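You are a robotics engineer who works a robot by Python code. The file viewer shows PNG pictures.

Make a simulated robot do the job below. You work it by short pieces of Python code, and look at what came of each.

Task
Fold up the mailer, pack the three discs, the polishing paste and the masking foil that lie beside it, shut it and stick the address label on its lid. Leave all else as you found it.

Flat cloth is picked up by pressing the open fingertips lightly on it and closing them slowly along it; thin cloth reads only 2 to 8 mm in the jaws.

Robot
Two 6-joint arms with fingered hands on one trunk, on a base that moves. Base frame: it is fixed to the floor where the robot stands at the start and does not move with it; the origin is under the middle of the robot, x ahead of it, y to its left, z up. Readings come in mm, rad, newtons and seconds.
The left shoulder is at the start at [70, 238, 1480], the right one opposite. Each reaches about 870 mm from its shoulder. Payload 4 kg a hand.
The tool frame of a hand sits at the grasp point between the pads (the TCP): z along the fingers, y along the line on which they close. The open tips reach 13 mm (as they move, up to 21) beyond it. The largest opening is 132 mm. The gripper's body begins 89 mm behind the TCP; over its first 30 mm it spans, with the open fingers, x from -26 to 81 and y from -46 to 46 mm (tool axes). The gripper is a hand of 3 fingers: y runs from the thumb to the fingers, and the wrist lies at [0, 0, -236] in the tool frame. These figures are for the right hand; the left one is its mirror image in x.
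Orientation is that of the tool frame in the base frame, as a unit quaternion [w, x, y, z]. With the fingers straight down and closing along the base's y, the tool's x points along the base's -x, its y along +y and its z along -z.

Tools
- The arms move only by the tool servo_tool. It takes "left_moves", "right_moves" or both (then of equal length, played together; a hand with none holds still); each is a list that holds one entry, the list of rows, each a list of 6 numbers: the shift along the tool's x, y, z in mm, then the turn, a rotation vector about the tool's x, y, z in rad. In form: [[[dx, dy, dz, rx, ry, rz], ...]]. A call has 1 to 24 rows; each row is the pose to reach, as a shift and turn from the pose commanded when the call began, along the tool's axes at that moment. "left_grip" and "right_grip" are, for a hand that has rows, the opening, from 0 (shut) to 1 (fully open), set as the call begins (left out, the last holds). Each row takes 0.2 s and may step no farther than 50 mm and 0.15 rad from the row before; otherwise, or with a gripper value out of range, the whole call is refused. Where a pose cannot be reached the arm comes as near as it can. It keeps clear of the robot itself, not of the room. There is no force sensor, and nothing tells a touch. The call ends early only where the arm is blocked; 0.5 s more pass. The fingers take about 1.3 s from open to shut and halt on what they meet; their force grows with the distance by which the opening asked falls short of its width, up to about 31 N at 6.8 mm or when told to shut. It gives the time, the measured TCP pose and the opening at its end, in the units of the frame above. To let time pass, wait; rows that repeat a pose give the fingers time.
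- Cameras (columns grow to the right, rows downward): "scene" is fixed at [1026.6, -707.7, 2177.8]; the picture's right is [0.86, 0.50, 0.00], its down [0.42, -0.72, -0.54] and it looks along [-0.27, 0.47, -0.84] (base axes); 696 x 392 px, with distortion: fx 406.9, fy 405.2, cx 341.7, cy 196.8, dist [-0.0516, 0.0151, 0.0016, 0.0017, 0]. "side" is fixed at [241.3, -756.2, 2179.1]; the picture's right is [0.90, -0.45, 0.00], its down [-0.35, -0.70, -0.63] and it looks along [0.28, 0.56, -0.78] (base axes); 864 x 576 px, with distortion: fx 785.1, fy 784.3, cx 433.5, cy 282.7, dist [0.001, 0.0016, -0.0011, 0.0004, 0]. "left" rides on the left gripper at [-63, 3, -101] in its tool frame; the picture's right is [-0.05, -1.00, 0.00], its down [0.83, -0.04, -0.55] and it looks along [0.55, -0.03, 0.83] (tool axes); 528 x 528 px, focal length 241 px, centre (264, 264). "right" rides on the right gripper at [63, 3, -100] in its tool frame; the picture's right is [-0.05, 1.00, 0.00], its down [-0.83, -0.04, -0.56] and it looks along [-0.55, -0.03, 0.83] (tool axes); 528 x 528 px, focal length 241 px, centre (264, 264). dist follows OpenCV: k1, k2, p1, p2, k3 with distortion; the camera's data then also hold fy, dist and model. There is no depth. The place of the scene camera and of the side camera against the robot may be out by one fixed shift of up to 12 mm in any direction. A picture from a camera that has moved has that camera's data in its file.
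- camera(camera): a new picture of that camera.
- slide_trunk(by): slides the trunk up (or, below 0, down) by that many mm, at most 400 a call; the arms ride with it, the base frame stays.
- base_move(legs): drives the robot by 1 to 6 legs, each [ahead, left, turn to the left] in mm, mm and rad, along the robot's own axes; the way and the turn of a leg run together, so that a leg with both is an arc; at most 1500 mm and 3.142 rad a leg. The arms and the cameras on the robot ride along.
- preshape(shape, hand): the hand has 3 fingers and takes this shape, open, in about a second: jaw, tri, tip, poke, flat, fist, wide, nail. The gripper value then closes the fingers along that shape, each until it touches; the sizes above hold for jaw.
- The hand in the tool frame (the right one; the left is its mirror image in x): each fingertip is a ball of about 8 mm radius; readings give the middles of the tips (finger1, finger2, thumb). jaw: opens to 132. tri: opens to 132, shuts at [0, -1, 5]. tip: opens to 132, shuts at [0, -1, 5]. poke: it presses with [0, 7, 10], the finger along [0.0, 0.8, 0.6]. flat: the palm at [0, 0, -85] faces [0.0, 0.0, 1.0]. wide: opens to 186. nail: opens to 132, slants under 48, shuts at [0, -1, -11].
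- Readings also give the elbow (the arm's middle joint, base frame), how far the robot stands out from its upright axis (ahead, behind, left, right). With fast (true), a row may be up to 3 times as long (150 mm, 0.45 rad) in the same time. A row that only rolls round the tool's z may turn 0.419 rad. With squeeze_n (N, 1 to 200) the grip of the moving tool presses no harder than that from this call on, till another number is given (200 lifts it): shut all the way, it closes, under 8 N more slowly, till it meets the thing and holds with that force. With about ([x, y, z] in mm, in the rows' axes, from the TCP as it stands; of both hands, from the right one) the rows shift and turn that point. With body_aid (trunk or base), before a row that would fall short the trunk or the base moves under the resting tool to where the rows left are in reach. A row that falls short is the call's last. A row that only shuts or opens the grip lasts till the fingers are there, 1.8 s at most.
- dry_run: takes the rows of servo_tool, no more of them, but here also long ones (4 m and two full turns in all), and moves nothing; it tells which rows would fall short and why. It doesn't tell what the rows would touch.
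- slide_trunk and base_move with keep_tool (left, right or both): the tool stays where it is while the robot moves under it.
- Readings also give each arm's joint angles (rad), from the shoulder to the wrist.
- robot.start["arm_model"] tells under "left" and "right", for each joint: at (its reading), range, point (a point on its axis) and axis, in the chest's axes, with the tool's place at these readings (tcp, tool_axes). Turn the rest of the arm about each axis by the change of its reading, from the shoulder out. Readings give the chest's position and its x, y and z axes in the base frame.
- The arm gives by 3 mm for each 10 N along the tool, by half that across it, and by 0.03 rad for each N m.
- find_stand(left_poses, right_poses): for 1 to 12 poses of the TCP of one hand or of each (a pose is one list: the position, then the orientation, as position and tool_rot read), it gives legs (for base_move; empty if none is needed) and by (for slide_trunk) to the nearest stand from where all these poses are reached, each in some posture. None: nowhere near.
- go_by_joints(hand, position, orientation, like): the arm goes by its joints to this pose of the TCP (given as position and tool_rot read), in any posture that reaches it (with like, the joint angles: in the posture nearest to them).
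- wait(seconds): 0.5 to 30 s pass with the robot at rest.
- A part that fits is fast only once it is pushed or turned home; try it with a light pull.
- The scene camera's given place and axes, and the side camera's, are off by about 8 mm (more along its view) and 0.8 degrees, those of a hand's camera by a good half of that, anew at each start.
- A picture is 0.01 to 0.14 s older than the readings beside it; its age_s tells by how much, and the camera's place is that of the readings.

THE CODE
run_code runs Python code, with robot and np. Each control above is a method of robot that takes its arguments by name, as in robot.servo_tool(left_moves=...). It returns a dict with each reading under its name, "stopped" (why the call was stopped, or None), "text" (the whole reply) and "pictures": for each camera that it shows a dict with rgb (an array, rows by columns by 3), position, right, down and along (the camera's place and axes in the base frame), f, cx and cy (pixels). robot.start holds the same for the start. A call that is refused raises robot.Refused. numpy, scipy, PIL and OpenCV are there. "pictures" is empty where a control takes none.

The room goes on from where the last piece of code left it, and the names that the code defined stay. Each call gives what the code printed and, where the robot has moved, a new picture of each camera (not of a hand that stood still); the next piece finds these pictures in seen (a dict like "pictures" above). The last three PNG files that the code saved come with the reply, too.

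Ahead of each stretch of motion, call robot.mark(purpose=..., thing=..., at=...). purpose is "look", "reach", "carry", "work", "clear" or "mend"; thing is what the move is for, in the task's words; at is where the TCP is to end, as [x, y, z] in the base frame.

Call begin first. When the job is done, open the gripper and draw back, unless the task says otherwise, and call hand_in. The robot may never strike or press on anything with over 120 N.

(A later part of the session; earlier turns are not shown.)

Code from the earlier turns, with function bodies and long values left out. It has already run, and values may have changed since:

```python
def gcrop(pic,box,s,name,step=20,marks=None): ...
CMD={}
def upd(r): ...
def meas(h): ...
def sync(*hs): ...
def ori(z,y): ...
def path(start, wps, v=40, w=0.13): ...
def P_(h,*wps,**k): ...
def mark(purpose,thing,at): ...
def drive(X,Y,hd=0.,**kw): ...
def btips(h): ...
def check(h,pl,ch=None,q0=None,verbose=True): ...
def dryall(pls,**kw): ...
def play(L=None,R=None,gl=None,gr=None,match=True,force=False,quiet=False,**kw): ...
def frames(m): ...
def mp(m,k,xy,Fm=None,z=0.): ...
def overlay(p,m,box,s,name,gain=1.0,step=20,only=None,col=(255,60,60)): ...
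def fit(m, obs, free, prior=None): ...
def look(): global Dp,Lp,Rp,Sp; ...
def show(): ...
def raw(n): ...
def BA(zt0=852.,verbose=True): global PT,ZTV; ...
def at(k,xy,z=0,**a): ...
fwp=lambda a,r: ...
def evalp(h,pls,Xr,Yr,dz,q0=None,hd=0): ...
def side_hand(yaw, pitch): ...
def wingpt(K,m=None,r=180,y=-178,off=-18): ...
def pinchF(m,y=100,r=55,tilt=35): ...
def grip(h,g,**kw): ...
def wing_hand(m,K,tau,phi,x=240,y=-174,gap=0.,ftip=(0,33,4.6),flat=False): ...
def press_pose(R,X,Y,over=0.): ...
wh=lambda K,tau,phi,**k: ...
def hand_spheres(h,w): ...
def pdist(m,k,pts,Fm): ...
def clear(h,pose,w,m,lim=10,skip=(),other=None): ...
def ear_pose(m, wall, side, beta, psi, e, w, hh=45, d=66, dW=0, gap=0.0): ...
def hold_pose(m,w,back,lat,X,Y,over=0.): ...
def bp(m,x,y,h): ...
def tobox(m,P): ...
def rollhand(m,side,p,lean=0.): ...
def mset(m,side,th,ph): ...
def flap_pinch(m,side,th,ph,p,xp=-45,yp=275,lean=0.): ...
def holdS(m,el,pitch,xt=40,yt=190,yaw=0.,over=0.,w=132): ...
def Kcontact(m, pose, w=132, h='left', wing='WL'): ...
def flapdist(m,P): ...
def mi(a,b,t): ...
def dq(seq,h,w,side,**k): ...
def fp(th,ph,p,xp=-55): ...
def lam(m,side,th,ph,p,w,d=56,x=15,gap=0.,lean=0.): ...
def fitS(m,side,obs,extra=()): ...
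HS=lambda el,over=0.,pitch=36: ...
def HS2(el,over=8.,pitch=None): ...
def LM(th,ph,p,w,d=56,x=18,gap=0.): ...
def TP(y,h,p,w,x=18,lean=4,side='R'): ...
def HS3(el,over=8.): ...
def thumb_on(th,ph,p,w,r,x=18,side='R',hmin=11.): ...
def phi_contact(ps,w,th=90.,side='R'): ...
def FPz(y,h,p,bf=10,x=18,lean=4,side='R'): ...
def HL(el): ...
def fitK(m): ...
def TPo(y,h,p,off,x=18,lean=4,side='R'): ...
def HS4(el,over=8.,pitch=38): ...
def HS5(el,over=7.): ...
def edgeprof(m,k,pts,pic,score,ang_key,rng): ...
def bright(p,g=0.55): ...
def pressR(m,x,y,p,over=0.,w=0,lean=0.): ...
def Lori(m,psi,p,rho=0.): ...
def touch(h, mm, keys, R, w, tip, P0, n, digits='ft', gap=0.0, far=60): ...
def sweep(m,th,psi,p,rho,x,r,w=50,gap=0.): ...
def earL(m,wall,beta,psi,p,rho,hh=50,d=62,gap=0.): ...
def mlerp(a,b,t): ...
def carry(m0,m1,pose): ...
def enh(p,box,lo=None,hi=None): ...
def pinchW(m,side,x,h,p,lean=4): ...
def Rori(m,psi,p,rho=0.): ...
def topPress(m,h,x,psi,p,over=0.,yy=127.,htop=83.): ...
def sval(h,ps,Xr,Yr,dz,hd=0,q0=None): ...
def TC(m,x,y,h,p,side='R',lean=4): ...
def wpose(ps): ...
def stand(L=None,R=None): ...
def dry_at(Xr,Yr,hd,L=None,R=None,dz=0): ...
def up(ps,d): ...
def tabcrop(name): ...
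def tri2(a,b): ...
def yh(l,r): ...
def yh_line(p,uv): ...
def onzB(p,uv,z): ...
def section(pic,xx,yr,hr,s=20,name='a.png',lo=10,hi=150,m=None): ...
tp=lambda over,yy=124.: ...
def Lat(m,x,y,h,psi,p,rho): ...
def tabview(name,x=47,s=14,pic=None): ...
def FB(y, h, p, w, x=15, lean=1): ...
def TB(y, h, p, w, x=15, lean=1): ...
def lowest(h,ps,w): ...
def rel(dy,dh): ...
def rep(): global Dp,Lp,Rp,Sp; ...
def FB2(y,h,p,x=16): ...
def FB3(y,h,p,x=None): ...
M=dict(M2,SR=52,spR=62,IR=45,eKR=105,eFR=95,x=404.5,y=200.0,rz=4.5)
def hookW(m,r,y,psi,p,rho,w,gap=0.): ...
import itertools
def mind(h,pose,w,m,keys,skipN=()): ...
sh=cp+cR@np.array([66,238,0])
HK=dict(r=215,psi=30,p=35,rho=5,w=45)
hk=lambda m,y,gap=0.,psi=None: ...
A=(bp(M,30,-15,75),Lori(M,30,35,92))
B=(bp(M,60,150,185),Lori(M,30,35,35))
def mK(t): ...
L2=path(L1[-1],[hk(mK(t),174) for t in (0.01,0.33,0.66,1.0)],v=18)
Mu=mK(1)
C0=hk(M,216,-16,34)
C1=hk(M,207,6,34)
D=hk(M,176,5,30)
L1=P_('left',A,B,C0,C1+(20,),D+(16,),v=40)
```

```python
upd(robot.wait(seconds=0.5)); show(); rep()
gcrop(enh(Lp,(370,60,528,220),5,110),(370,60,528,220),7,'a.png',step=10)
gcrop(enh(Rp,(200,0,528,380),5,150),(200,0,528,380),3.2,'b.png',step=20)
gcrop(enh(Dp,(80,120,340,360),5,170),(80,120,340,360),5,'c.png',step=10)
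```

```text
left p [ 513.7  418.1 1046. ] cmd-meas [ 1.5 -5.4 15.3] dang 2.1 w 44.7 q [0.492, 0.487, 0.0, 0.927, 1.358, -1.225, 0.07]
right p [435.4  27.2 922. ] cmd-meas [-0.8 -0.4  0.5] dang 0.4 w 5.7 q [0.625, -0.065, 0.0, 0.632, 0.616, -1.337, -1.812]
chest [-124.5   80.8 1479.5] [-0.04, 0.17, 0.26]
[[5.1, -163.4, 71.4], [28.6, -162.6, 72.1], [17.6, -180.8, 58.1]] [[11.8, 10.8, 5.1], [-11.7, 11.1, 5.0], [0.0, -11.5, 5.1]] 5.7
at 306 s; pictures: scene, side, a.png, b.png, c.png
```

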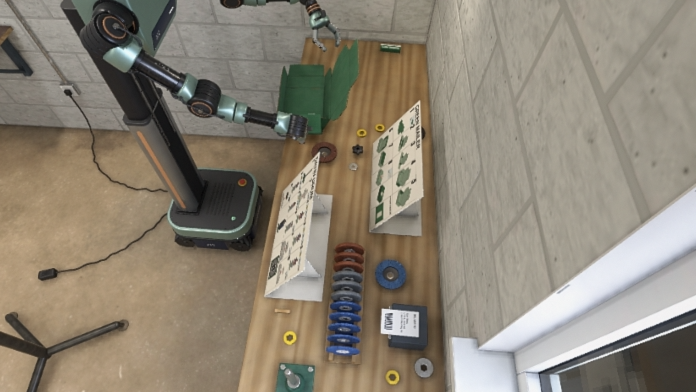

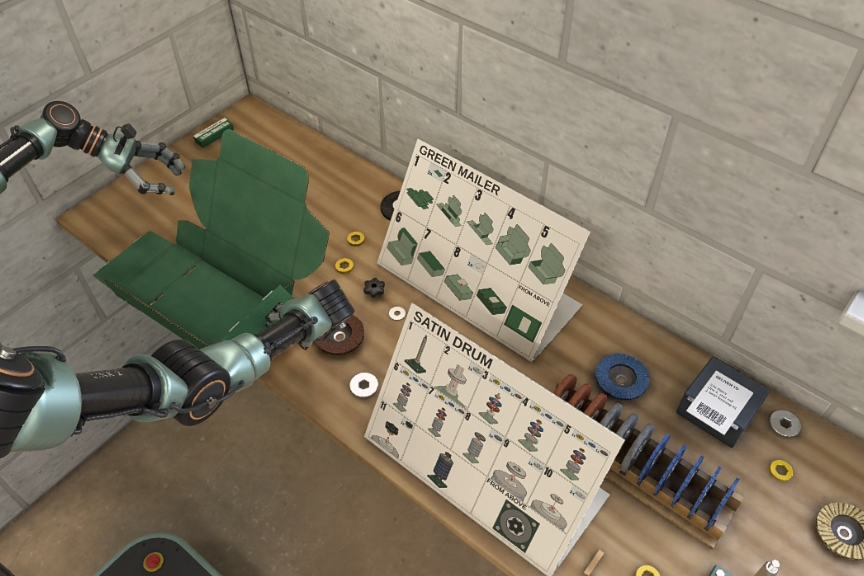

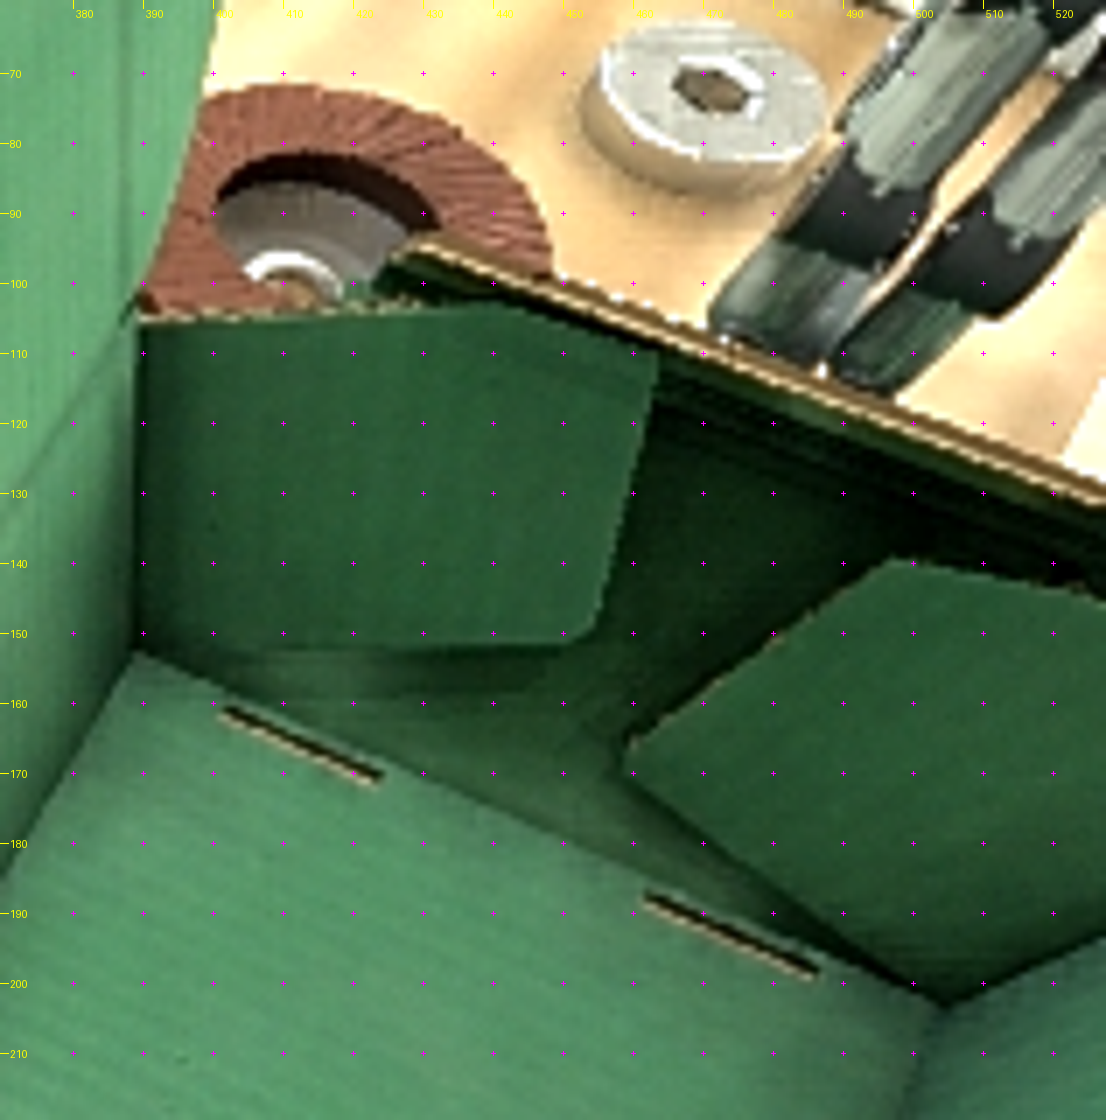

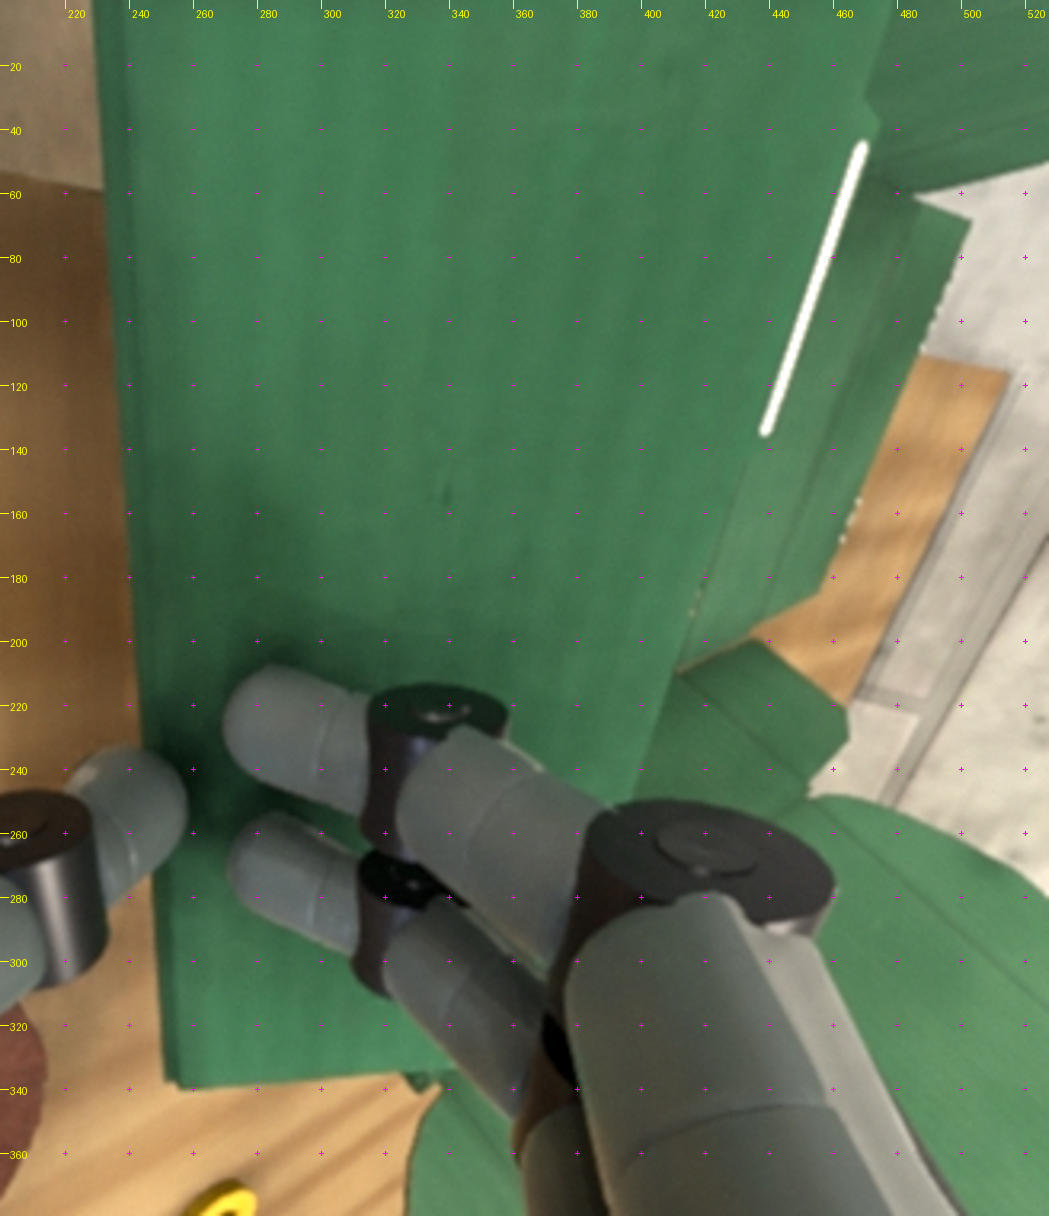

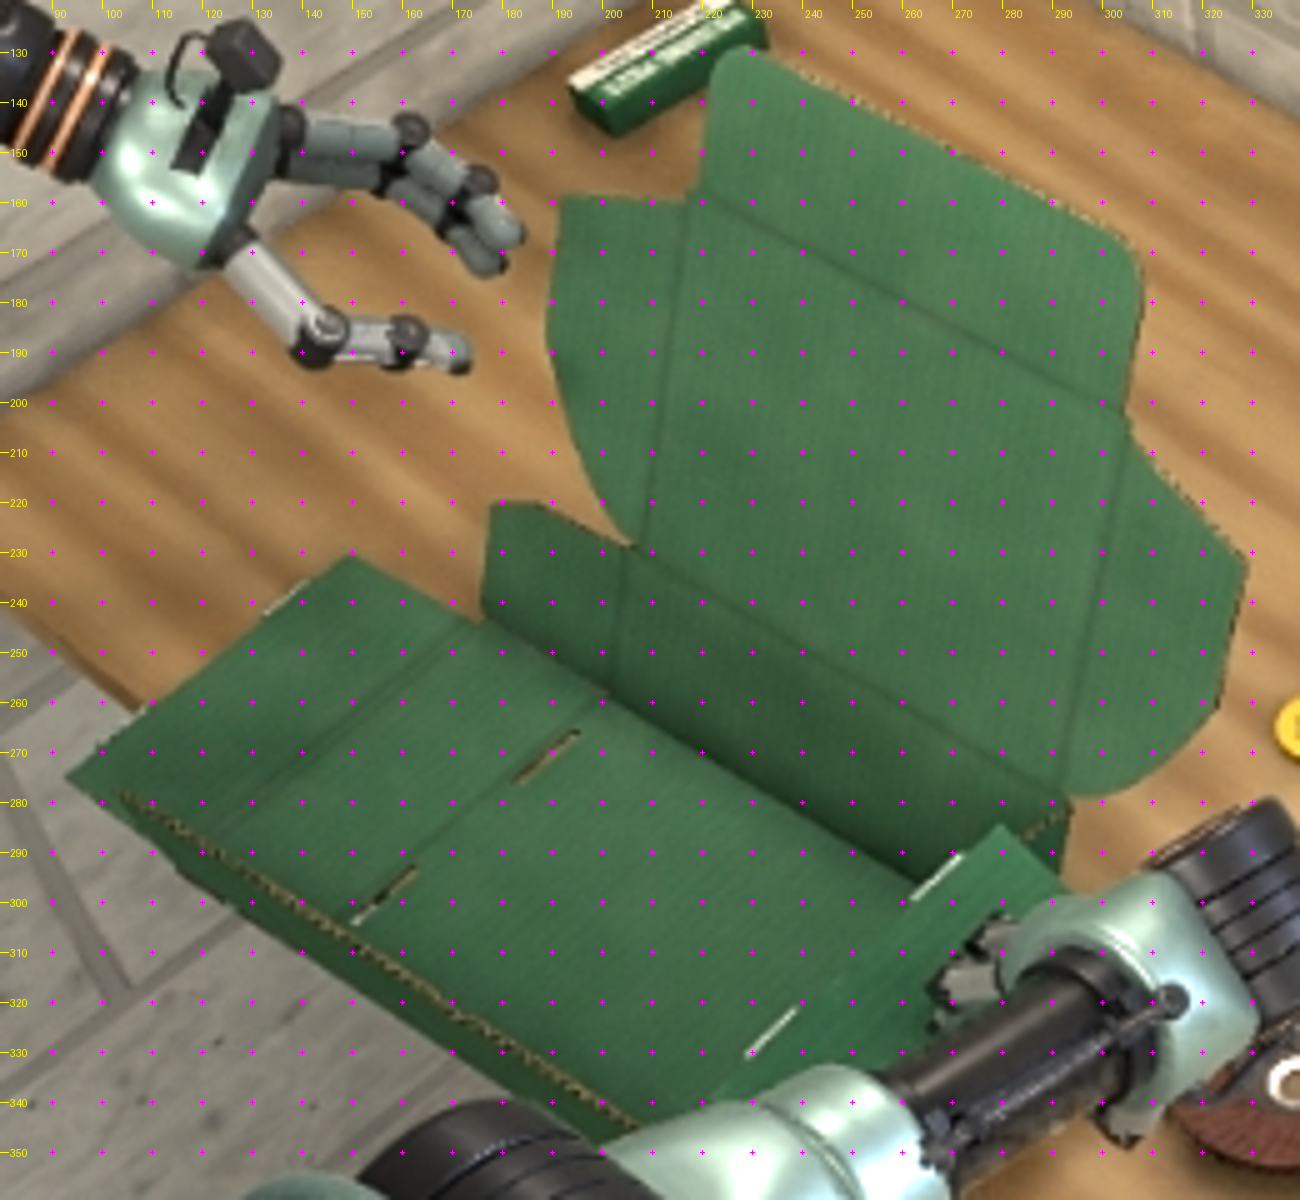

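```python
sync('left')
obs=[(Lp,'base',(33.5,-126.5),(423.5,171)),(Lp,'base',(61.5,-126.5),(401.3,161.3)),(Lp,'base',(-33.5,-126.5),(462,187.7)),(Lp,'base',(-61.5,-126.5),(486,198.7)),
(Lp,'eKR',(149,-214),(463.5,110)),(Lp,'eKR',(161,-191),(441,102.7)),(Lp,'eKR',(95,-214),(454.5,149)),(Lp,'eKR',(165,-129.3),(389.5,105)),
(Lp,'eFR',(-95,-214),(459,166)),(Lp,'eFR',(-149,-214),(496,139.5)),
(Lp,'IR',(83,-293.5),(428,95)),
(Lp,'WL',(312,191),(152,192.5)),(Lp,'WL',(335,122),(199,52)),(Lp,'IL',(83,293.5),(241,415)),(Lp,'eKL',(149,214),(254.5,330)),
(Rp,'IR',(85,-217.5),(256,339.5)),(Rp,'SR',(89.5,-210.5),(251,337)),(Rp,'IR',(-61,-293.5),(469.5,31)),(Rp,'IR',(-60,-297),(474.5,39)),(Rp,'IL',(-83,293.5),(503,68)),(Rp,'IL',(83,293.5),(455.5,185)),
(Dp,'IR',(83,-293.5),(279.7,284)),(Dp,'K',(167,-129.3),(293.7,279.5)),(Dp,'lid',(342,122),(219.5,157)),(Dp,'lid',(342,-122),(304.5,202)),(Dp,'IL',(83,293.5),(149.5,230.3)),(Dp,'IL',(-83,293.5),(92.5,275)),(Dp,'WL',(312,191),(191.7,158.5)),(Dp,'WR',(312,-191),(328.7,232)),(Dp,'eFL',(-149,214),(102.5,278))]
M3=fit(dict(M,y=214,K=66,SR=42),obs,['x','y','rz','K','F','SR','spR','IR','eKR','eFR','lid','WL'])
print(np.round([tobox(M3,t) for t in btips('right')],1).tolist())
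for k,xy in (('SR',(0,-210.5)),('IR',(0,-217.5)),('IR',(0,-293.5)),('eKR',(161,-191)),('eKR',(149,-214)),('eFR',(-160,-191))): print(k,xy,np.round(tobox(M3,mp(M3,k,xy)),1))
overlay(Lp,M3,(0,0,528,528),2,'a.png',gain=1.4,step=40)
overlay(Rp,M3,(0,0,528,528),2,'b.png',gain=1.3,step=40)
```

```text
{'x': 403.7, 'y': 224.8, 'rz': 4.2, 'K': 60.3, 'F': 84.3, 'SR': 38.1, 'spR': 39.1, 'IR': 64.9, 'eKR': 92.9, 'eFR': 82.1, 'lid': 2.4, 'WL': 5.9} res [ 0.5 -0.6  5.3  1.3  5.7  2.1  0.9 -0.3 -0.   0.2  0.6 -0.6  2.   1.9 -1.  -0.2  0.6  2.   0.2 -0.4 10.8 -7.9  0.1 -5.6  1.6  9.6  1.9  1.4 -0.4 -0.9 -0.1
 -6.9  1.3 -7.2 -2.7  9.8  1.3  5.6  2.3  1.1  0.9  0.2 -0.5  1.6  0.2  1.4 -0.3  0.1  2.5  2.2 -1.4 -0.2 -1.7 -0.1  0.2 -0.3  1.7  0.1  0.6 -1.3]
[[5.1, -188.1, 71.4], [28.5, -187.2, 72.1], [17.7, -205.4, 58.1]]
SR (0, -210.5) [   0.  -193.9   48.1]
IR (0, -217.5) [  -0.  -195.5   54.9]
IR (0, -293.5) [  -0.  -135.4  101.5]
eKR (161, -191) [  70.9 -126.2   93.5]
eKR (149, -214) [  45.  -125.1   94.5]
eFR (-160, -191) [ -34.8 -137.8   77.2]
at 306 s; pictures: a.png, b.png
```

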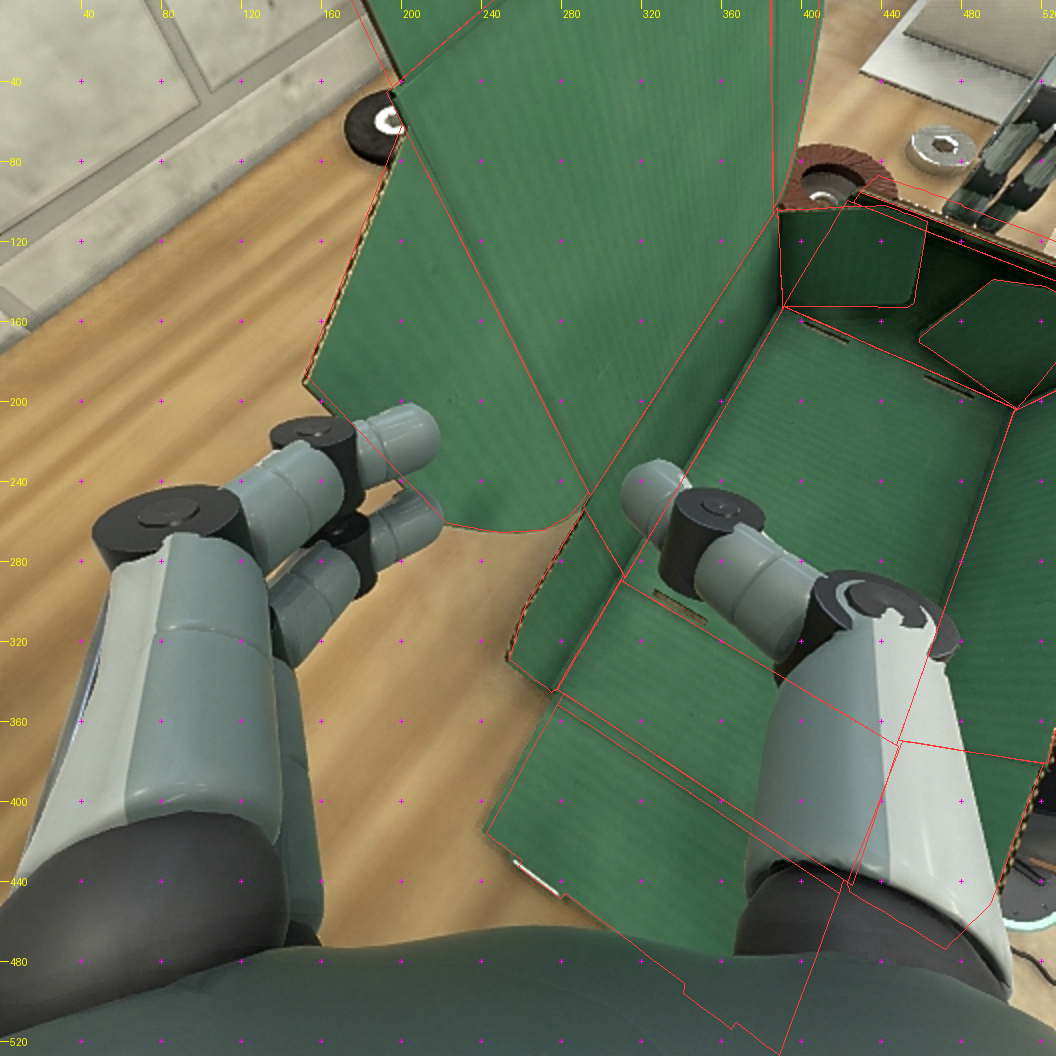

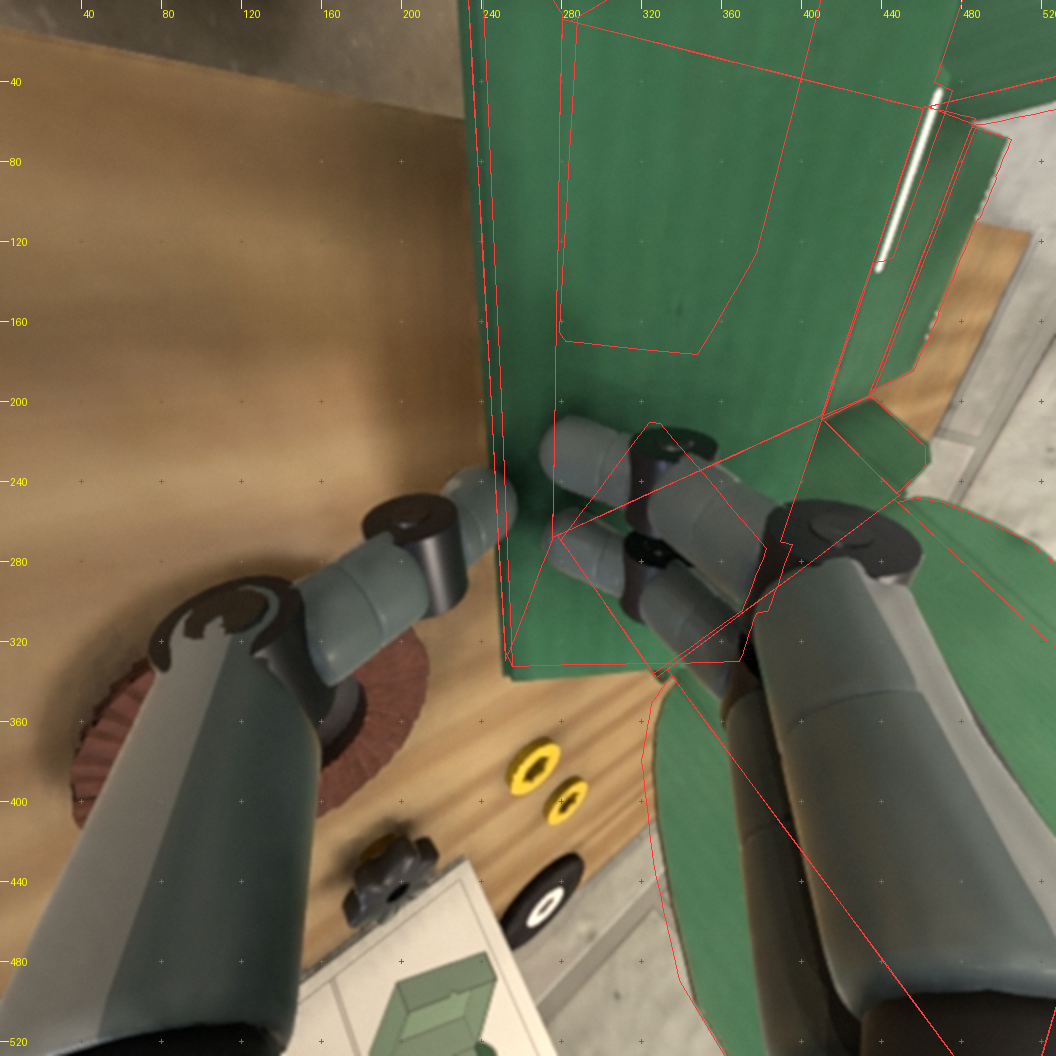

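```python
M=dict(M3,WL=3,lid=0,K=61)
def pinchK(m,y=120,r=52,p=30,psi=0,back=0.,off=0.):
    Fm=frames(m); RK=Fm['K'][:3,:3]; u=RK[:,0]; ey=RK[:,1]; n=RK[:,2]
    z=(-ey*np.cos(np.radians(p))-u*np.sin(np.radians(p)))*np.cos(np.radians(psi))-n*np.sin(np.radians(psi))
    R=ori(z,-n); return mp(m,'K',(88.5+r,y),Fm)-R[:,2]*(4+back)+n*off,R
Mu=dict(M,K=89)
for p,r,y in ((25,50,120),(30,52,120),(35,55,121),(30,58,118)):
    a=pinchK(M,y,r,p); b=pinchK(Mu,y,r,p)
    print(p,r,y,clear('left',a,36,M,lim=7),clear('left',b,3,Mu,lim=3))
for Xr,Yr in ((116,212),(90,212),(60,200)):
    print('stand',Xr,Yr)
    ch=(np.array([Xr,Yr,1479.]),np.eye(3))
    for nm,h,ps in (('Lnow','left',CMD['left']),('Lpre','left',pinchK(M,back=110)),('Lpin','left',pinchK(M)),('Lup','left',pinchK(Mu)),('Rnow','right',CMD['right']),('Rup','right',FB(-126,88,60,10,x=10)),('Rclose','right',pinchW(Mu,'R',10,30,72))):
        print(nm,end=' '); check(h,[ps],ch=ch)
    print(dry_at(Xr,Yr,0,L=[CMD['left'],pinchK(M,back=110),pinchK(M),pinchK(Mu)]).split('\n')[0])
    print(dry_at(Xr,Yr,0,R=[CMD['right'],FB(-126,88,60,10,x=10),pinchW(Mu,'R',10,30,72)]).split('\n')[0])
```

```text
25 50 120 ['WL:cam -14'] ['K:ftip 0', 'eKL:ftip 1', 'WL:cam -14']
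30 52 120 ['WL:cam -15'] ['K:ftip 0', 'eKL:ftip 1', 'WL:cam -15']
35 55 121 ['WL:cam -15'] ['K:ftip 0', 'eKL:ftip 0', 'WL:cam -15']
30 58 118 ['WL:cam -15'] ['K:ftip 0', 'eKL:ftip 2', 'WL:cam -15']
stand 116 212
Lnow left n 1 ikerr 0.0 margin 0.47 self 0.77 |j6|>0.82 jump 1.11 armYmax 710 armZmin 1131 q [-0.46, 0.62, 0.0, 2.04, 1.29, -0.82, 0.52]
Lpre left n 1 ikerr 0.0 margin 0.22 self 0.54 |j6|>1.78 jump 0.56 armYmax 724 armZmin 997 q [0.35, 0.37, 0.0, 0.73, 1.32, -1.78, -0.06]
Lpin left n 1 ikerr 0.0 margin 0.37 self 0.35 |j6|>1.63 jump 0.41 armYmax 627 armZmin 948 q [0.28, 0.2, 0.0, 0.76, 1.22, -1.63, -0.06]
Lup left n 1 ikerr 0.0 margin 0.61 self 0.40 |j6|>1.40 jump 0.57 armYmax 621 armZmin 970 q [-0.07, 0.25, 0.0, 1.26, 1.33, -1.4, -0.31]
Rnow right n 1 ikerr 0.0 margin 0.50 self 0.45 |j6|>1.51 jump 1.08 armYmax -47 armZmin 1056 q [-0.25, 0.3, 0.0, 1.71, 0.94, -1.51, -1.7]
Rup right n 1 ikerr 0.0 margin 0.40 self 0.18 |j6|>1.61 jump 1.27 armYmax 37 armZmin 1088 q [-0.31, 0.03, 0.0, 1.91, 0.56, -1.61, -1.61]
Rclose right n 1 ikerr 0.0 margin 0.23 self -0.02 |j6|>1.44 jump 1.19 armYmax 102 armZmin 1056 q [-0.35, -0.17, 0.0, 1.82, 0.16, -1.44, -1.71]
every row is in reach
right hand would fall short: row 3 (row 3: the arm would meet the robot's body; short by 3.0 mm and 0.017 rad; no clear posture reaches the last pose from here; it does with the base 71.0 mm ahead and 71.0 to the left; it does with the tool turned by [-0.122, 0.227, 0.087] rad about the base axes; with body_aid the robot looks for a place from which the rows are in reach)
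stand 90 212
Lnow left n 1 ikerr 0.0 margin 0.53 self 0.72 |j6|>0.90 jump 1.05 armYmax 695 armZmin 1131 q [-0.37, 0.57, 0.0, 1.98, 1.26, -0.9, 0.52]
Lpre left n 1 ikerr 0.0 margin 0.24 self 0.56 |j6|>1.77 jump 0.54 armYmax 724 armZmin 997 q [0.52, 0.35, 0.0, 0.47, 1.24, -1.77, -0.16]
Lpin left n 1 ikerr 0.0 margin 0.39 self 0.37 |j6|>1.61 jump 0.39 armYmax 627 armZmin 948 q [0.42, 0.19, 0.0, 0.53, 1.19, -1.61, -0.13]
Lup left n 1 ikerr 0.0 margin 0.59 self 0.38 |j6|>1.41 jump 0.48 armYmax 621 armZmin 970 q [0.01, 0.23, 0.0, 1.17, 1.32, -1.41, -0.32]
Rnow right n 1 ikerr 0.0 margin 0.47 self 0.43 |j6|>1.53 jump 1.00 armYmax -41 armZmin 1056 q [-0.16, 0.28, 0.0, 1.64, 0.92, -1.53, -1.71]
Rup right n 1 ikerr 0.0 margin 0.39 self 0.18 |j6|>1.62 jump 1.21 armYmax 38 armZmin 1088 q [-0.23, 0.03, 0.0, 1.84, 0.55, -1.62, -1.61]
Rclose right n 1 ikerr 0.0 margin 0.24 self -0.01 |j6|>1.45 jump 1.13 armYmax 98 armZmin 1056 q [-0.27, -0.16, 0.0, 1.76, 0.17, -1.45, -1.7]
every row is in reach
every row is in reach
stand 60 200
Lnow left n 1 ikerr 0.0 margin 0.63 self 0.70 |j6|>0.95 jump 0.96 armYmax 679 armZmin 1131 q [-0.26, 0.55, 0.0, 1.89, 1.28, -0.95, 0.49]
Lpre left n 1 ikerr 11.5 margin 0.15 self 0.62 |j6|>1.70 jump 0.74 armYmax 719 armZmin 1009 q [0.7, 0.35, 0.0, 0.19, 1.15, -1.7, -0.27]
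Lpin left n 1 ikerr 7.7 margin 0.15 self 0.44 |j6|>1.55 jump 0.74 armYmax 624 armZmin 957 q [0.63, 0.2, 0.0, 0.19, 1.15, -1.55, -0.27]
Lup left n 1 ikerr 0.0 margin 0.58 self 0.39 |j6|>1.43 jump 0.43 armYmax 621 armZmin 970 q [0.13, 0.24, 0.0, 1.03, 1.32, -1.43, -0.36]
Rnow right n 1 ikerr 0.0 margin 0.45 self 0.37 |j6|>1.56 jump 0.92 armYmax -35 armZmin 1056 q [-0.07, 0.22, 0.0, 1.56, 0.87, -1.56, -1.71]
Rup right n 1 ikerr 0.0 margin 0.37 self 0.14 |j6|>1.63 jump 1.12 armYmax 40 armZmin 1088 q [-0.14, -0.01, 0.0, 1.76, 0.51, -1.63, -1.61]
Rclose right n 1 ikerr 0.0 margin 0.22 self -0.03 |j6|>1.46 jump 1.04 armYmax 94 armZmin 1056 q [-0.18, -0.18, 0.0, 1.67, 0.14, -1.46, -1.68]
left hand would fall short: row 2, 3 (row 2: the arm is stretched; short by 7.0 mm and 0.052 rad; another posture of the arm reaches the last pose; with body_aid the robot looks for a place from which the rows are in reach)
right hand would fall short: row 3 (row 3: the arm would meet the robot's body; short by 5.0 mm and 0.017 rad; no clear posture reaches the last pose from here; it does with the base 71.0 mm ahead and 71.0 to the left; it does with the tool turned by [-0.122, 0.227, 0.087] rad about the base axes; with body_aid the robot looks for a place from which the rows are in reach)
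at 306 s; pictures: scene, side
```

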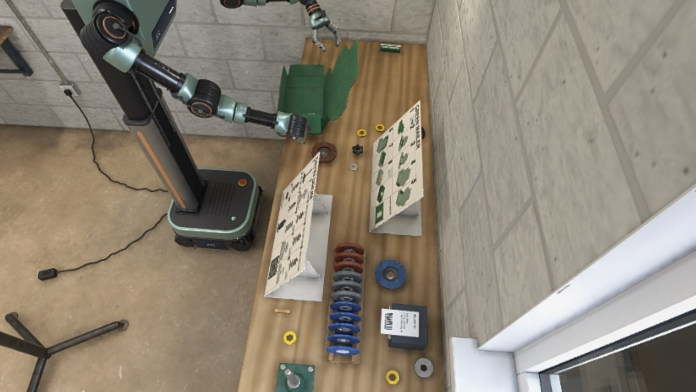

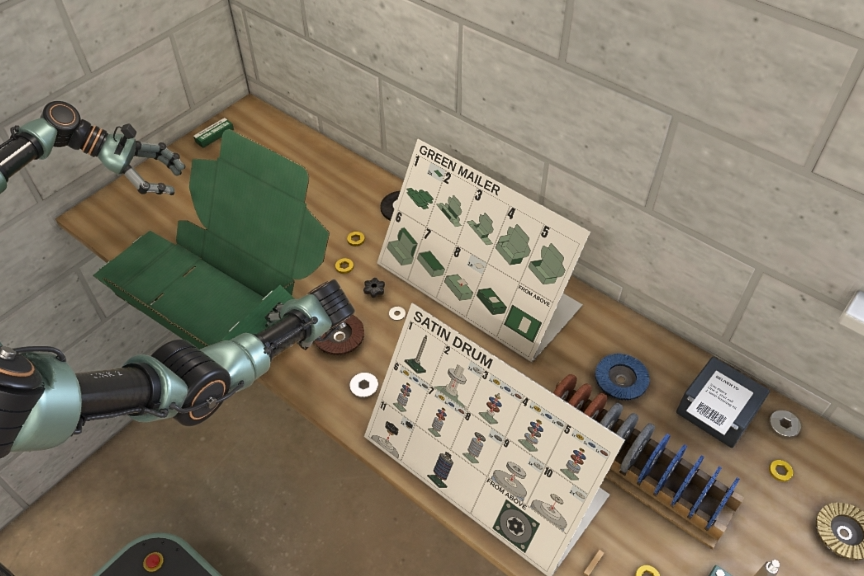

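```python
for p,r,y,psi in itertools.product((10,15,20),(45,55),(122,127),(0,8)):
    a=pinchK(M,y,r,p,psi); b=pinchK(Mu,y,r,p,psi)
    ca=clear('left',a,36,M,lim=5); cb=[c for c in clear('left',b,3,Mu,lim=5) if 'ftip' not in c]
    print(p,r,y,psi,ca,cb,[np.round(sval('left',q,116,250,-40)[:3],2).tolist() for q in (a,b)])
```

```text
10 45 122 0 ['eKL:palm -4', 'bench:fprox 4'] ['eKL:palm -4'] [[0.0, 0.33, 0.38], [0.0, 0.35, 0.48]]
10 45 122 8 ['eKL:palm -2'] ['K:ttip 0', 'eKL:palm -2'] [[0.0, 0.34, 0.54], [0.0, 0.35, 0.6]]
10 45 127 0 ['eKL:palm 0', 'bench:fprox 4'] [] [[0.0, 0.34, 0.38], [0.0, 0.36, 0.48]]
10 45 127 8 ['eKL:palm 3'] ['K:ttip 0'] [[0.0, 0.35, 0.53], [0.0, 0.36, 0.61]]
10 55 122 0 ['eKL:palm -1'] ['eKL:palm -1'] [[0.0, 0.34, 0.38], [0.0, 0.35, 0.49]]
10 55 122 8 ['eKL:palm 2'] ['K:ttip 0'] [[0.0, 0.35, 0.54], [0.0, 0.36, 0.61]]
10 55 127 0 ['eKL:palm 4'] [] [[0.0, 0.34, 0.38], [0.0, 0.36, 0.48]]
10 55 127 8 [] ['K:ttip 0'] [[0.0, 0.36, 0.53], [0.0, 0.37, 0.62]]
15 45 122 0 ['eKL:palm -2'] ['eKL:palm -2'] [[0.0, 0.33, 0.39], [0.0, 0.35, 0.53]]
15 45 122 8 ['eKL:palm -0'] ['K:ttip 0', 'eKL:palm -0'] [[0.0, 0.34, 0.54], [0.0, 0.36, 0.61]]
15 45 127 0 ['eKL:palm 2'] [] [[0.0, 0.34, 0.38], [0.0, 0.36, 0.52]]
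15 45 127 8 ['eKL:palm 4'] ['K:ttip 0'] [[0.0, 0.35, 0.53], [0.0, 0.37, 0.62]]
15 55 122 0 ['eKL:palm 4', 'WL:cam 2'] ['WL:cam 2'] [[0.0, 0.34, 0.38], [0.0, 0.36, 0.53]]
15 55 122 8 ['WL:cam 3'] ['K:ttip 0', 'WL:cam 3'] [[0.0, 0.35, 0.53], [0.0, 0.36, 0.62]]
15 55 127 0 [] [] [[0.0, 0.34, 0.38], [0.0, 0.37, 0.53]]
15 55 127 8 [] ['K:ttip 0'] [[0.0, 0.36, 0.53], [0.0, 0.37, 0.63]]
20 45 122 0 ['eKL:palm 2', 'WL:cam -3'] ['WL:cam -3'] [[0.0, 0.33, 0.39], [0.0, 0.35, 0.56]]
20 45 122 8 ['eKL:palm 4', 'WL:cam -3'] ['K:ttip 0', 'WL:cam -3'] [[0.0, 0.34, 0.53], [0.0, 0.36, 0.61]]
20 45 127 0 ['WL:cam 1'] ['WL:cam 1'] [[0.0, 0.34, 0.38], [0.0, 0.36, 0.56]]
20 45 127 8 ['WL:cam 1'] ['K:ttip 0', 'WL:cam 1'] [[0.0, 0.35, 0.52], [0.0, 0.37, 0.62]]
20 55 122 0 ['WL:cam -7'] ['WL:cam -7'] [[0.0, 0.33, 0.38], [0.0, 0.36, 0.56]]
20 55 122 8 ['WL:cam -6'] ['K:ttip 0', 'WL:cam -6'] [[0.0, 0.34, 0.52], [0.0, 0.36, 0.62]]
20 55 127 0 ['WL:cam -2'] ['WL:cam -2'] [[0.0, 0.34, 0.37], [0.0, 0.37, 0.56]]
20 55 127 8 ['WL:cam -2'] ['K:ttip 0', 'WL:cam -2'] [[0.0, 0.35, 0.52], [0.0, 0.38, 0.63]]
at 306 s; pictures: none, as the robot has not moved
```

```python
WPS=lambda m:[pinchK(m,196,150,30,18,off=42),pinchK(m,194,104,21,6,off=4),pinchK(m,170,66,17,4),pinchK(m,128,55,15,4)]
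Lpl=P_('left',*WPS(M),v=25)
for i,ps in enumerate(Lpl): print(i,np.round(tobox(M,ps[0])),clear('left',ps,45,M,lim=8))
Rset=[CMD['right'],FB(-160,70,52,6,x=25),FB(-126,88,60,10,x=25),FB(-126,74,60,10,x=25),pinchW(Mu,'R',20,30,72),pinchW(Mu,'R',20,22,72)]
for Xr,Yr,dz in ((116,235,-40),(116,235,-70),(100,235,-70),(130,235,-40),(116,250,-60),(150,250,-30)):
    print('stand',Xr,Yr,dz)
    ch=(np.array([Xr,Yr,1479.+dz]),np.eye(3))
    check('left',[CMD['left']],ch=(np.array([Xr,Yr,1479.]),np.eye(3))); check('left',[CMD['left']]+Lpl,ch=ch)
    print(' d',[round(np.linalg.norm(q[0]-q[1][:,2]*236-ch[0]-[66,238,0])) for q in WPS(M)], 'R self',[round(sval('right',q,Xr,Yr,dz)[1],2) for q in Rset])
    print(dry_at(Xr,Yr,0,L=[CMD['left']]+WPS(M)+[pinchK(Mu,128,55,15,4)],dz=dz).split('\n')[0][:150])
    print(dry_at(Xr,Yr,0,R=Rset,dz=dz).split('\n')[0][:150])
```

```text
0 [124. 188. 183.] []
1 [124. 192. 173.] []
2 [124. 196. 164.] ['WL:ftip 7']
3 [124. 199. 154.] ['WL:ftip 2']
4 [128. 199. 134.] ['WL:ftip -1']
5 [132. 198. 114.] []
6 [136. 198.  94.] []
7 [128. 186.  77.] []
8 [121. 174.  59.] []
9 [118. 153.  54.] []
10 [115. 132.  49.] ['WL:cam 7']
stand 116 235 -40
left n 1 ikerr 0.0 margin 0.45 self 0.66 |j6|>0.89 jump 1.14 armYmax 702 armZmin 1131 q [-0.45, 0.51, 0.0, 2.06, 1.17, -0.89, 0.55]
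left n 12 ikerr 0.0 margin 0.33 self 0.38 |j6|>0.88 jump 1.25 armYmax 735 armZmin 908 q [0.1, 0.23, 0.0, 0.98, 1.53, -1.57, 0.02]
 d [455, 563, 589, 589] R self [np.float64(0.58), np.float64(0.49), np.float64(0.29), np.float64(0.28), np.float64(0.05), np.float64(0.05)]
every row is in reach
every row is in reach
stand 116 235 -70
left n 1 ikerr 0.0 margin 0.45 self 0.66 |j6|>0.89 jump 1.14 armYmax 702 armZmin 1131 q [-0.45, 0.51, 0.0, 2.06, 1.17, -0.89, 0.55]
left n 12 ikerr 0.0 margin 0.26 self 0.40 |j6|>0.85 jump 1.33 armYmax 761 armZmin 908 q [0.04, 0.25, 0.0, 1.16, 1.56, -1.57, 0.14]
 d [436, 541, 566, 565] R self [np.float64(0.64), np.float64(0.53), np.float64(0.3), np.float64(0.3), np.float64(0.03), np.float64(0.04)]
every row is in reach
every row is in reach
stand 100 235 -70
left n 1 ikerr 0.0 margin 0.49 self 0.63 |j6|>0.93 jump 1.10 armYmax 694 armZmin 1131 q [-0.39, 0.48, 0.0, 2.03, 1.16, -0.93, 0.54]
left n 12 ikerr 0.0 margin 0.30 self 0.39 |j6|>0.92 jump 1.29 armYmax 746 armZmin 908 q [0.1, 0.24, 0.0, 1.09, 1.55, -1.58, 0.13]
 d [448, 552, 575, 574] R self [np.float64(0.61), np.float64(0.51), np.float64(0.29), np.float64(0.29), np.float64(0.04), np.float64(0.04)]
every row is in reach
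every row is in reach
stand 130 235 -40
left n 1 ikerr 0.0 margin 0.42 self 0.69 |j6|>0.86 jump 1.17 armYmax 710 armZmin 1131 q [-0.5, 0.54, 0.0, 2.09, 1.18, -0.86, 0.55]
left n 12 ikerr 0.0 margin 0.30 self 0.39 |j6|>0.82 jump 1.28 armYmax 745 armZmin 908 q [0.05, 0.24, 0.0, 1.04, 1.55, -1.56, 0.03]
 d [446, 554, 581, 581] R self [np.float64(0.6), np.float64(0.5), np.float64(0.29), np.float64(0.28), np.float64(0.04), np.float64(0.05)]
every row is in reach
every row is in reach
stand 116 250 -60
left n 1 ikerr 0.0 margin 0.44 self 0.59 |j6|>0.94 jump 1.15 armYmax 696 armZmin 1131 q [-0.44, 0.44, 0.0, 2.08, 1.11, -0.94, 0.55]
left n 12 ikerr 0.0 margin 0.27 self 0.37 |j6|>0.94 jump 1.32 armYmax 744 armZmin 908 q [0.05, 0.22, 0.0, 1.12, 1.53, -1.56, 0.11]
 d [438, 544, 569, 570] R self [np.float64(0.67), np.float64(0.57), np.float64(0.37), np.float64(0.36), np.float64(0.11), np.float64(0.11)]
every row is in reach
every row is in reach
stand 150 250 -30
left n 1 ikerr 0.0 margin 0.36 self 0.64 |j6|>0.86 jump 1.22 armYmax 712 armZmin 1131 q [-0.56, 0.49, 0.0, 2.15, 1.13, -0.86, 0.55]
left n 12 ikerr 0.0 margin 0.27 self 0.36 |j6|>0.84 jump 1.31 armYmax 743 armZmin 908 q [-0.01, 0.21, 0.0, 1.08, 1.53, -1.54, 0.01]
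 d [435, 545, 574, 576] R self [np.float64(0.66), np.float64(0.56), np.float64(0.37), np.float64(0.36), np.float64(0.11), np.float64(0.11)]
every row is in reach
every row is in reach
at 306 s; pictures: scene, side
```

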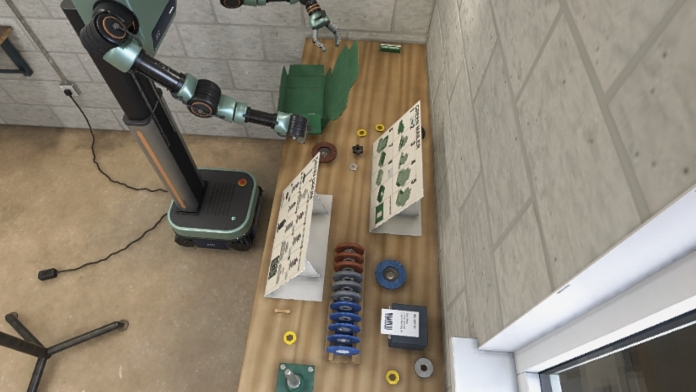

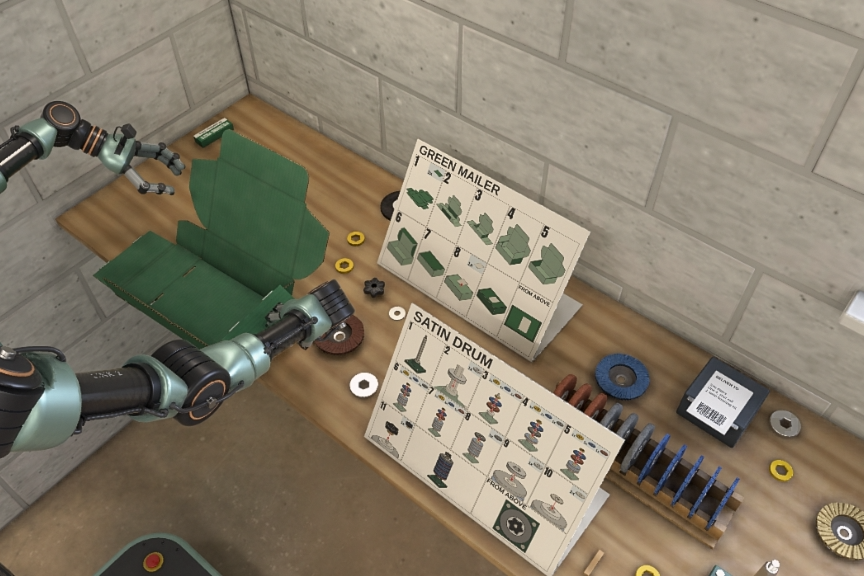

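```python
WPS=lambda m:[pinchK(m,182,112,32,24,off=52),pinchK(m,186,97,23,8,off=6),pinchK(m,166,68,18,4),pinchK(m,128,55,15,4)]
Lpl=P_('left',*WPS(M),v=25)
for i,ps in enumerate(Lpl): print(i,np.round(tobox(M,ps[0])),clear('left',ps,45,M,lim=8))
for Xr,Yr,dz in ((130,245,0),(140,245,0),(125,245,-10)):
    print('stand',Xr,Yr,dz)
    ch=(np.array([Xr,Yr,1479.+dz]),np.eye(3))
    check('left',[CMD['left']]+Lpl,ch=ch)
    print(' d',[round(np.linalg.norm(q[0]-q[1][:,2]*236-ch[0]-[66,238,0])) for q in WPS(M)], 'R self',[round(sval('right',q,Xr,Yr,dz)[1],2) for q in Rset])
    print(dry_at(Xr,Yr,0,L=[CMD['left']]+WPS(M)+[pinchK(Mu,128,55,15,4)],dz=dz).split('\n')[0][:150])
    print(dry_at(Xr,Yr,0,R=Rset,dz=dz).split('\n')[0][:150])
# along the way
for t in (0.25,0.5,0.75):
    ch=(np.array([-124+t*259,81+t*164,1479.]),np.eye(3)); check('left',[CMD['left']],ch=ch); check('right',[CMD['right']],ch=ch)
```

```text
0 [115. 185. 171.] []
1 [106. 185. 148.] []
2 [ 97. 185. 126.] []
3 [108. 187. 114.] ['WL:ftip 2']
4 [119. 188. 101.] ['WL:ftip 8']
5 [131. 190.  89.] []
6 [126. 180.  75.] []
7 [122. 170.  61.] []
8 [119. 151.  55.] []
9 [115. 132.  49.] ['WL:cam 7']
stand 130 245 0
left n 11 ikerr 0.0 margin 0.41 self 0.34 |j6|>0.89 jump 1.18 armYmax 705 armZmin 908 q [0.16, 0.19, 0.0, 0.76, 1.5, -1.55, -0.15]
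 d [448, 569, 607, 613] R self [np.float64(0.56), np.float64(0.48), np.float64(0.31), np.float64(0.3), np.float64(0.1), np.float64(0.1)]
every row is in reach
every row is in reach
stand 140 245 0
left n 11 ikerr 0.0 margin 0.39 self 0.35 |j6|>0.86 jump 1.20 armYmax 710 armZmin 908 q [0.12, 0.2, 0.0, 0.81, 1.51, -1.54, -0.13]
 d [442, 563, 601, 607] R self [np.float64(0.57), np.float64(0.49), np.float64(0.32), np.float64(0.31), np.float64(0.1), np.float64(0.1)]
every row is in reach
every row is in reach
stand 125 245 -10
left n 11 ikerr 0.0 margin 0.39 self 0.35 |j6|>0.90 jump 1.20 armYmax 709 armZmin 908 q [0.14, 0.2, 0.0, 0.82, 1.5, -1.55, -0.1]
 d [443, 564, 601, 607] R self [np.float64(0.57), np.float64(0.49), np.float64(0.32), np.float64(0.31), np.float64(0.1), np.float64(0.1)]
every row is in reach
every row is in reach
left n 1 ikerr 0.0 margin 0.87 self 0.68 |j6|>1.14 jump 0.43 armYmax 632 armZmin 1131 q [0.18, 0.53, 0.0, 1.36, 1.38, -1.14, 0.27]
right n 1 ikerr 0.0 margin 0.40 self 0.16 |j6|>1.51 jump 0.46 armYmax -43 armZmin 1056 q [0.33, 0.0, 0.0, 1.1, 0.65, -1.51, -1.75]
left n 1 ikerr 0.0 margin 0.84 self 0.71 |j6|>1.03 jump 0.74 armYmax 643 armZmin 1131 q [-0.07, 0.56, 0.0, 1.67, 1.36, -1.03, 0.4]
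right n 1 ikerr 0.0 margin 0.44 self 0.25 |j6|>1.57 jump 0.75 armYmax -34 armZmin 1056 q [0.1, 0.1, 0.0, 1.38, 0.74, -1.57, -1.72]
left n 1 ikerr 0.0 margin 0.59 self 0.71 |j6|>0.94 jump 0.99 armYmax 684 armZmin 1131 q [-0.3, 0.56, 0.0, 1.92, 1.27, -0.94, 0.5]
right n 1 ikerr 0.0 margin 0.46 self 0.39 |j6|>1.55 jump 0.95 armYmax -37 armZmin 1056 q [-0.1, 0.24, 0.0, 1.58, 0.88, -1.55, -1.71]
at 306 s; pictures: scene, side
```

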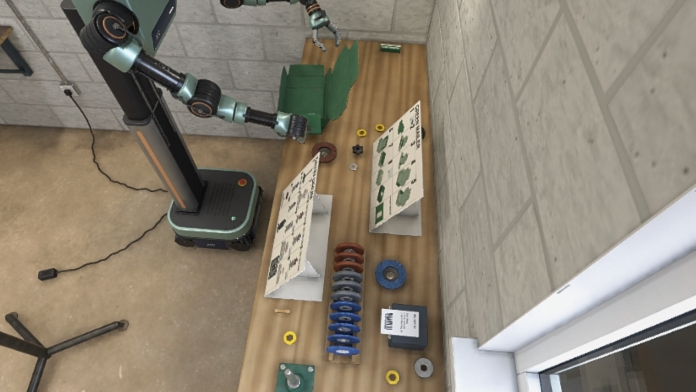

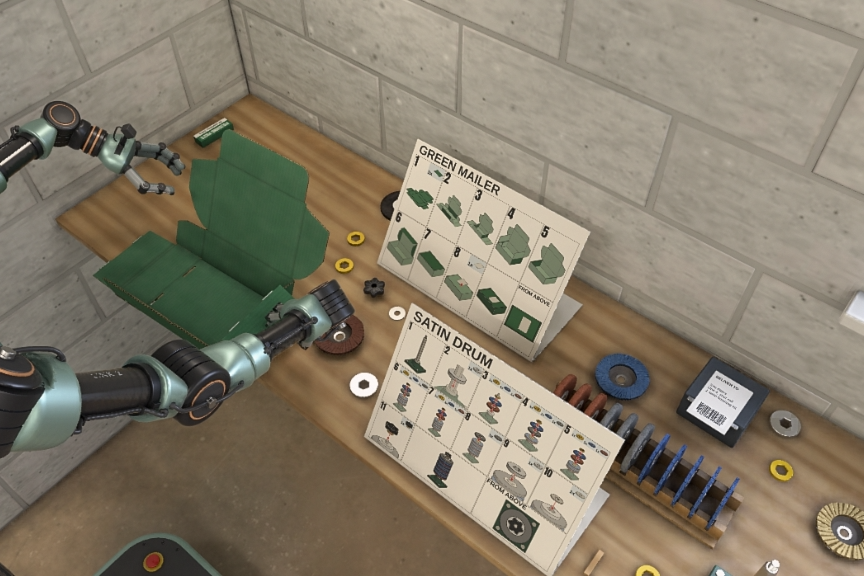

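```python
pL,pR=meas('left'),meas('right')
mark('mend','mailer',pL[0])
r=drive(128,245,0,keep_tool='both')
print(r['text'][:300]); show(); print(meas('left')[0]-pL[0],meas('right')[0]-pR[0])
look()
overlay(Lp,M,(0,0,528,528),2,'a.png',gain=1.4,step=40)
overlay(Rp,M,(0,0,528,528),2,'b.png',gain=1.3,step=40)
```

```text
robot 122.3 242.0 0.75 None [431.0, 262.0, 465.0, 430.0]
t: 312.8
left_position: [294.3, 591.1, 1047.4]
left_tool_rot: [0.442, 0.252, 0.856, -0.095]
left_width: 44.7
left_shape: jaw
left_fingertips: [[-12.3, 30.3, 5.8], [11.6, 30.1, 5.0], [-0.1, -31.2, 4.0]]
left_joint angles: [-0.51, 0.51, 0.0, 2.121, 1.15, -0.869, 0.557]
left_elbow: [-182.5, 618.1, 1219
left p [ 509.3  420.3 1047.4] cmd-meas [0. 0. 0.] dang 0.0 w 44.7 q [-0.51, 0.51, 0.0, 2.121, 1.15, -0.869, 0.557]
right p [432.7  29.1 923.8] cmd-meas [0. 0. 0.] dang 0.0 w 4.4 q [-0.304, 0.415, 0.0, 1.724, 1.054, -1.456, -1.717]
chest [ 128.7  244.1 1479. ] [0.01, 0.05, 0.26]
[-4.4  2.2  1.4] [-2.7  2.   1.8]
at 313 s; pictures: scene, left, side, a.png, b.png
```

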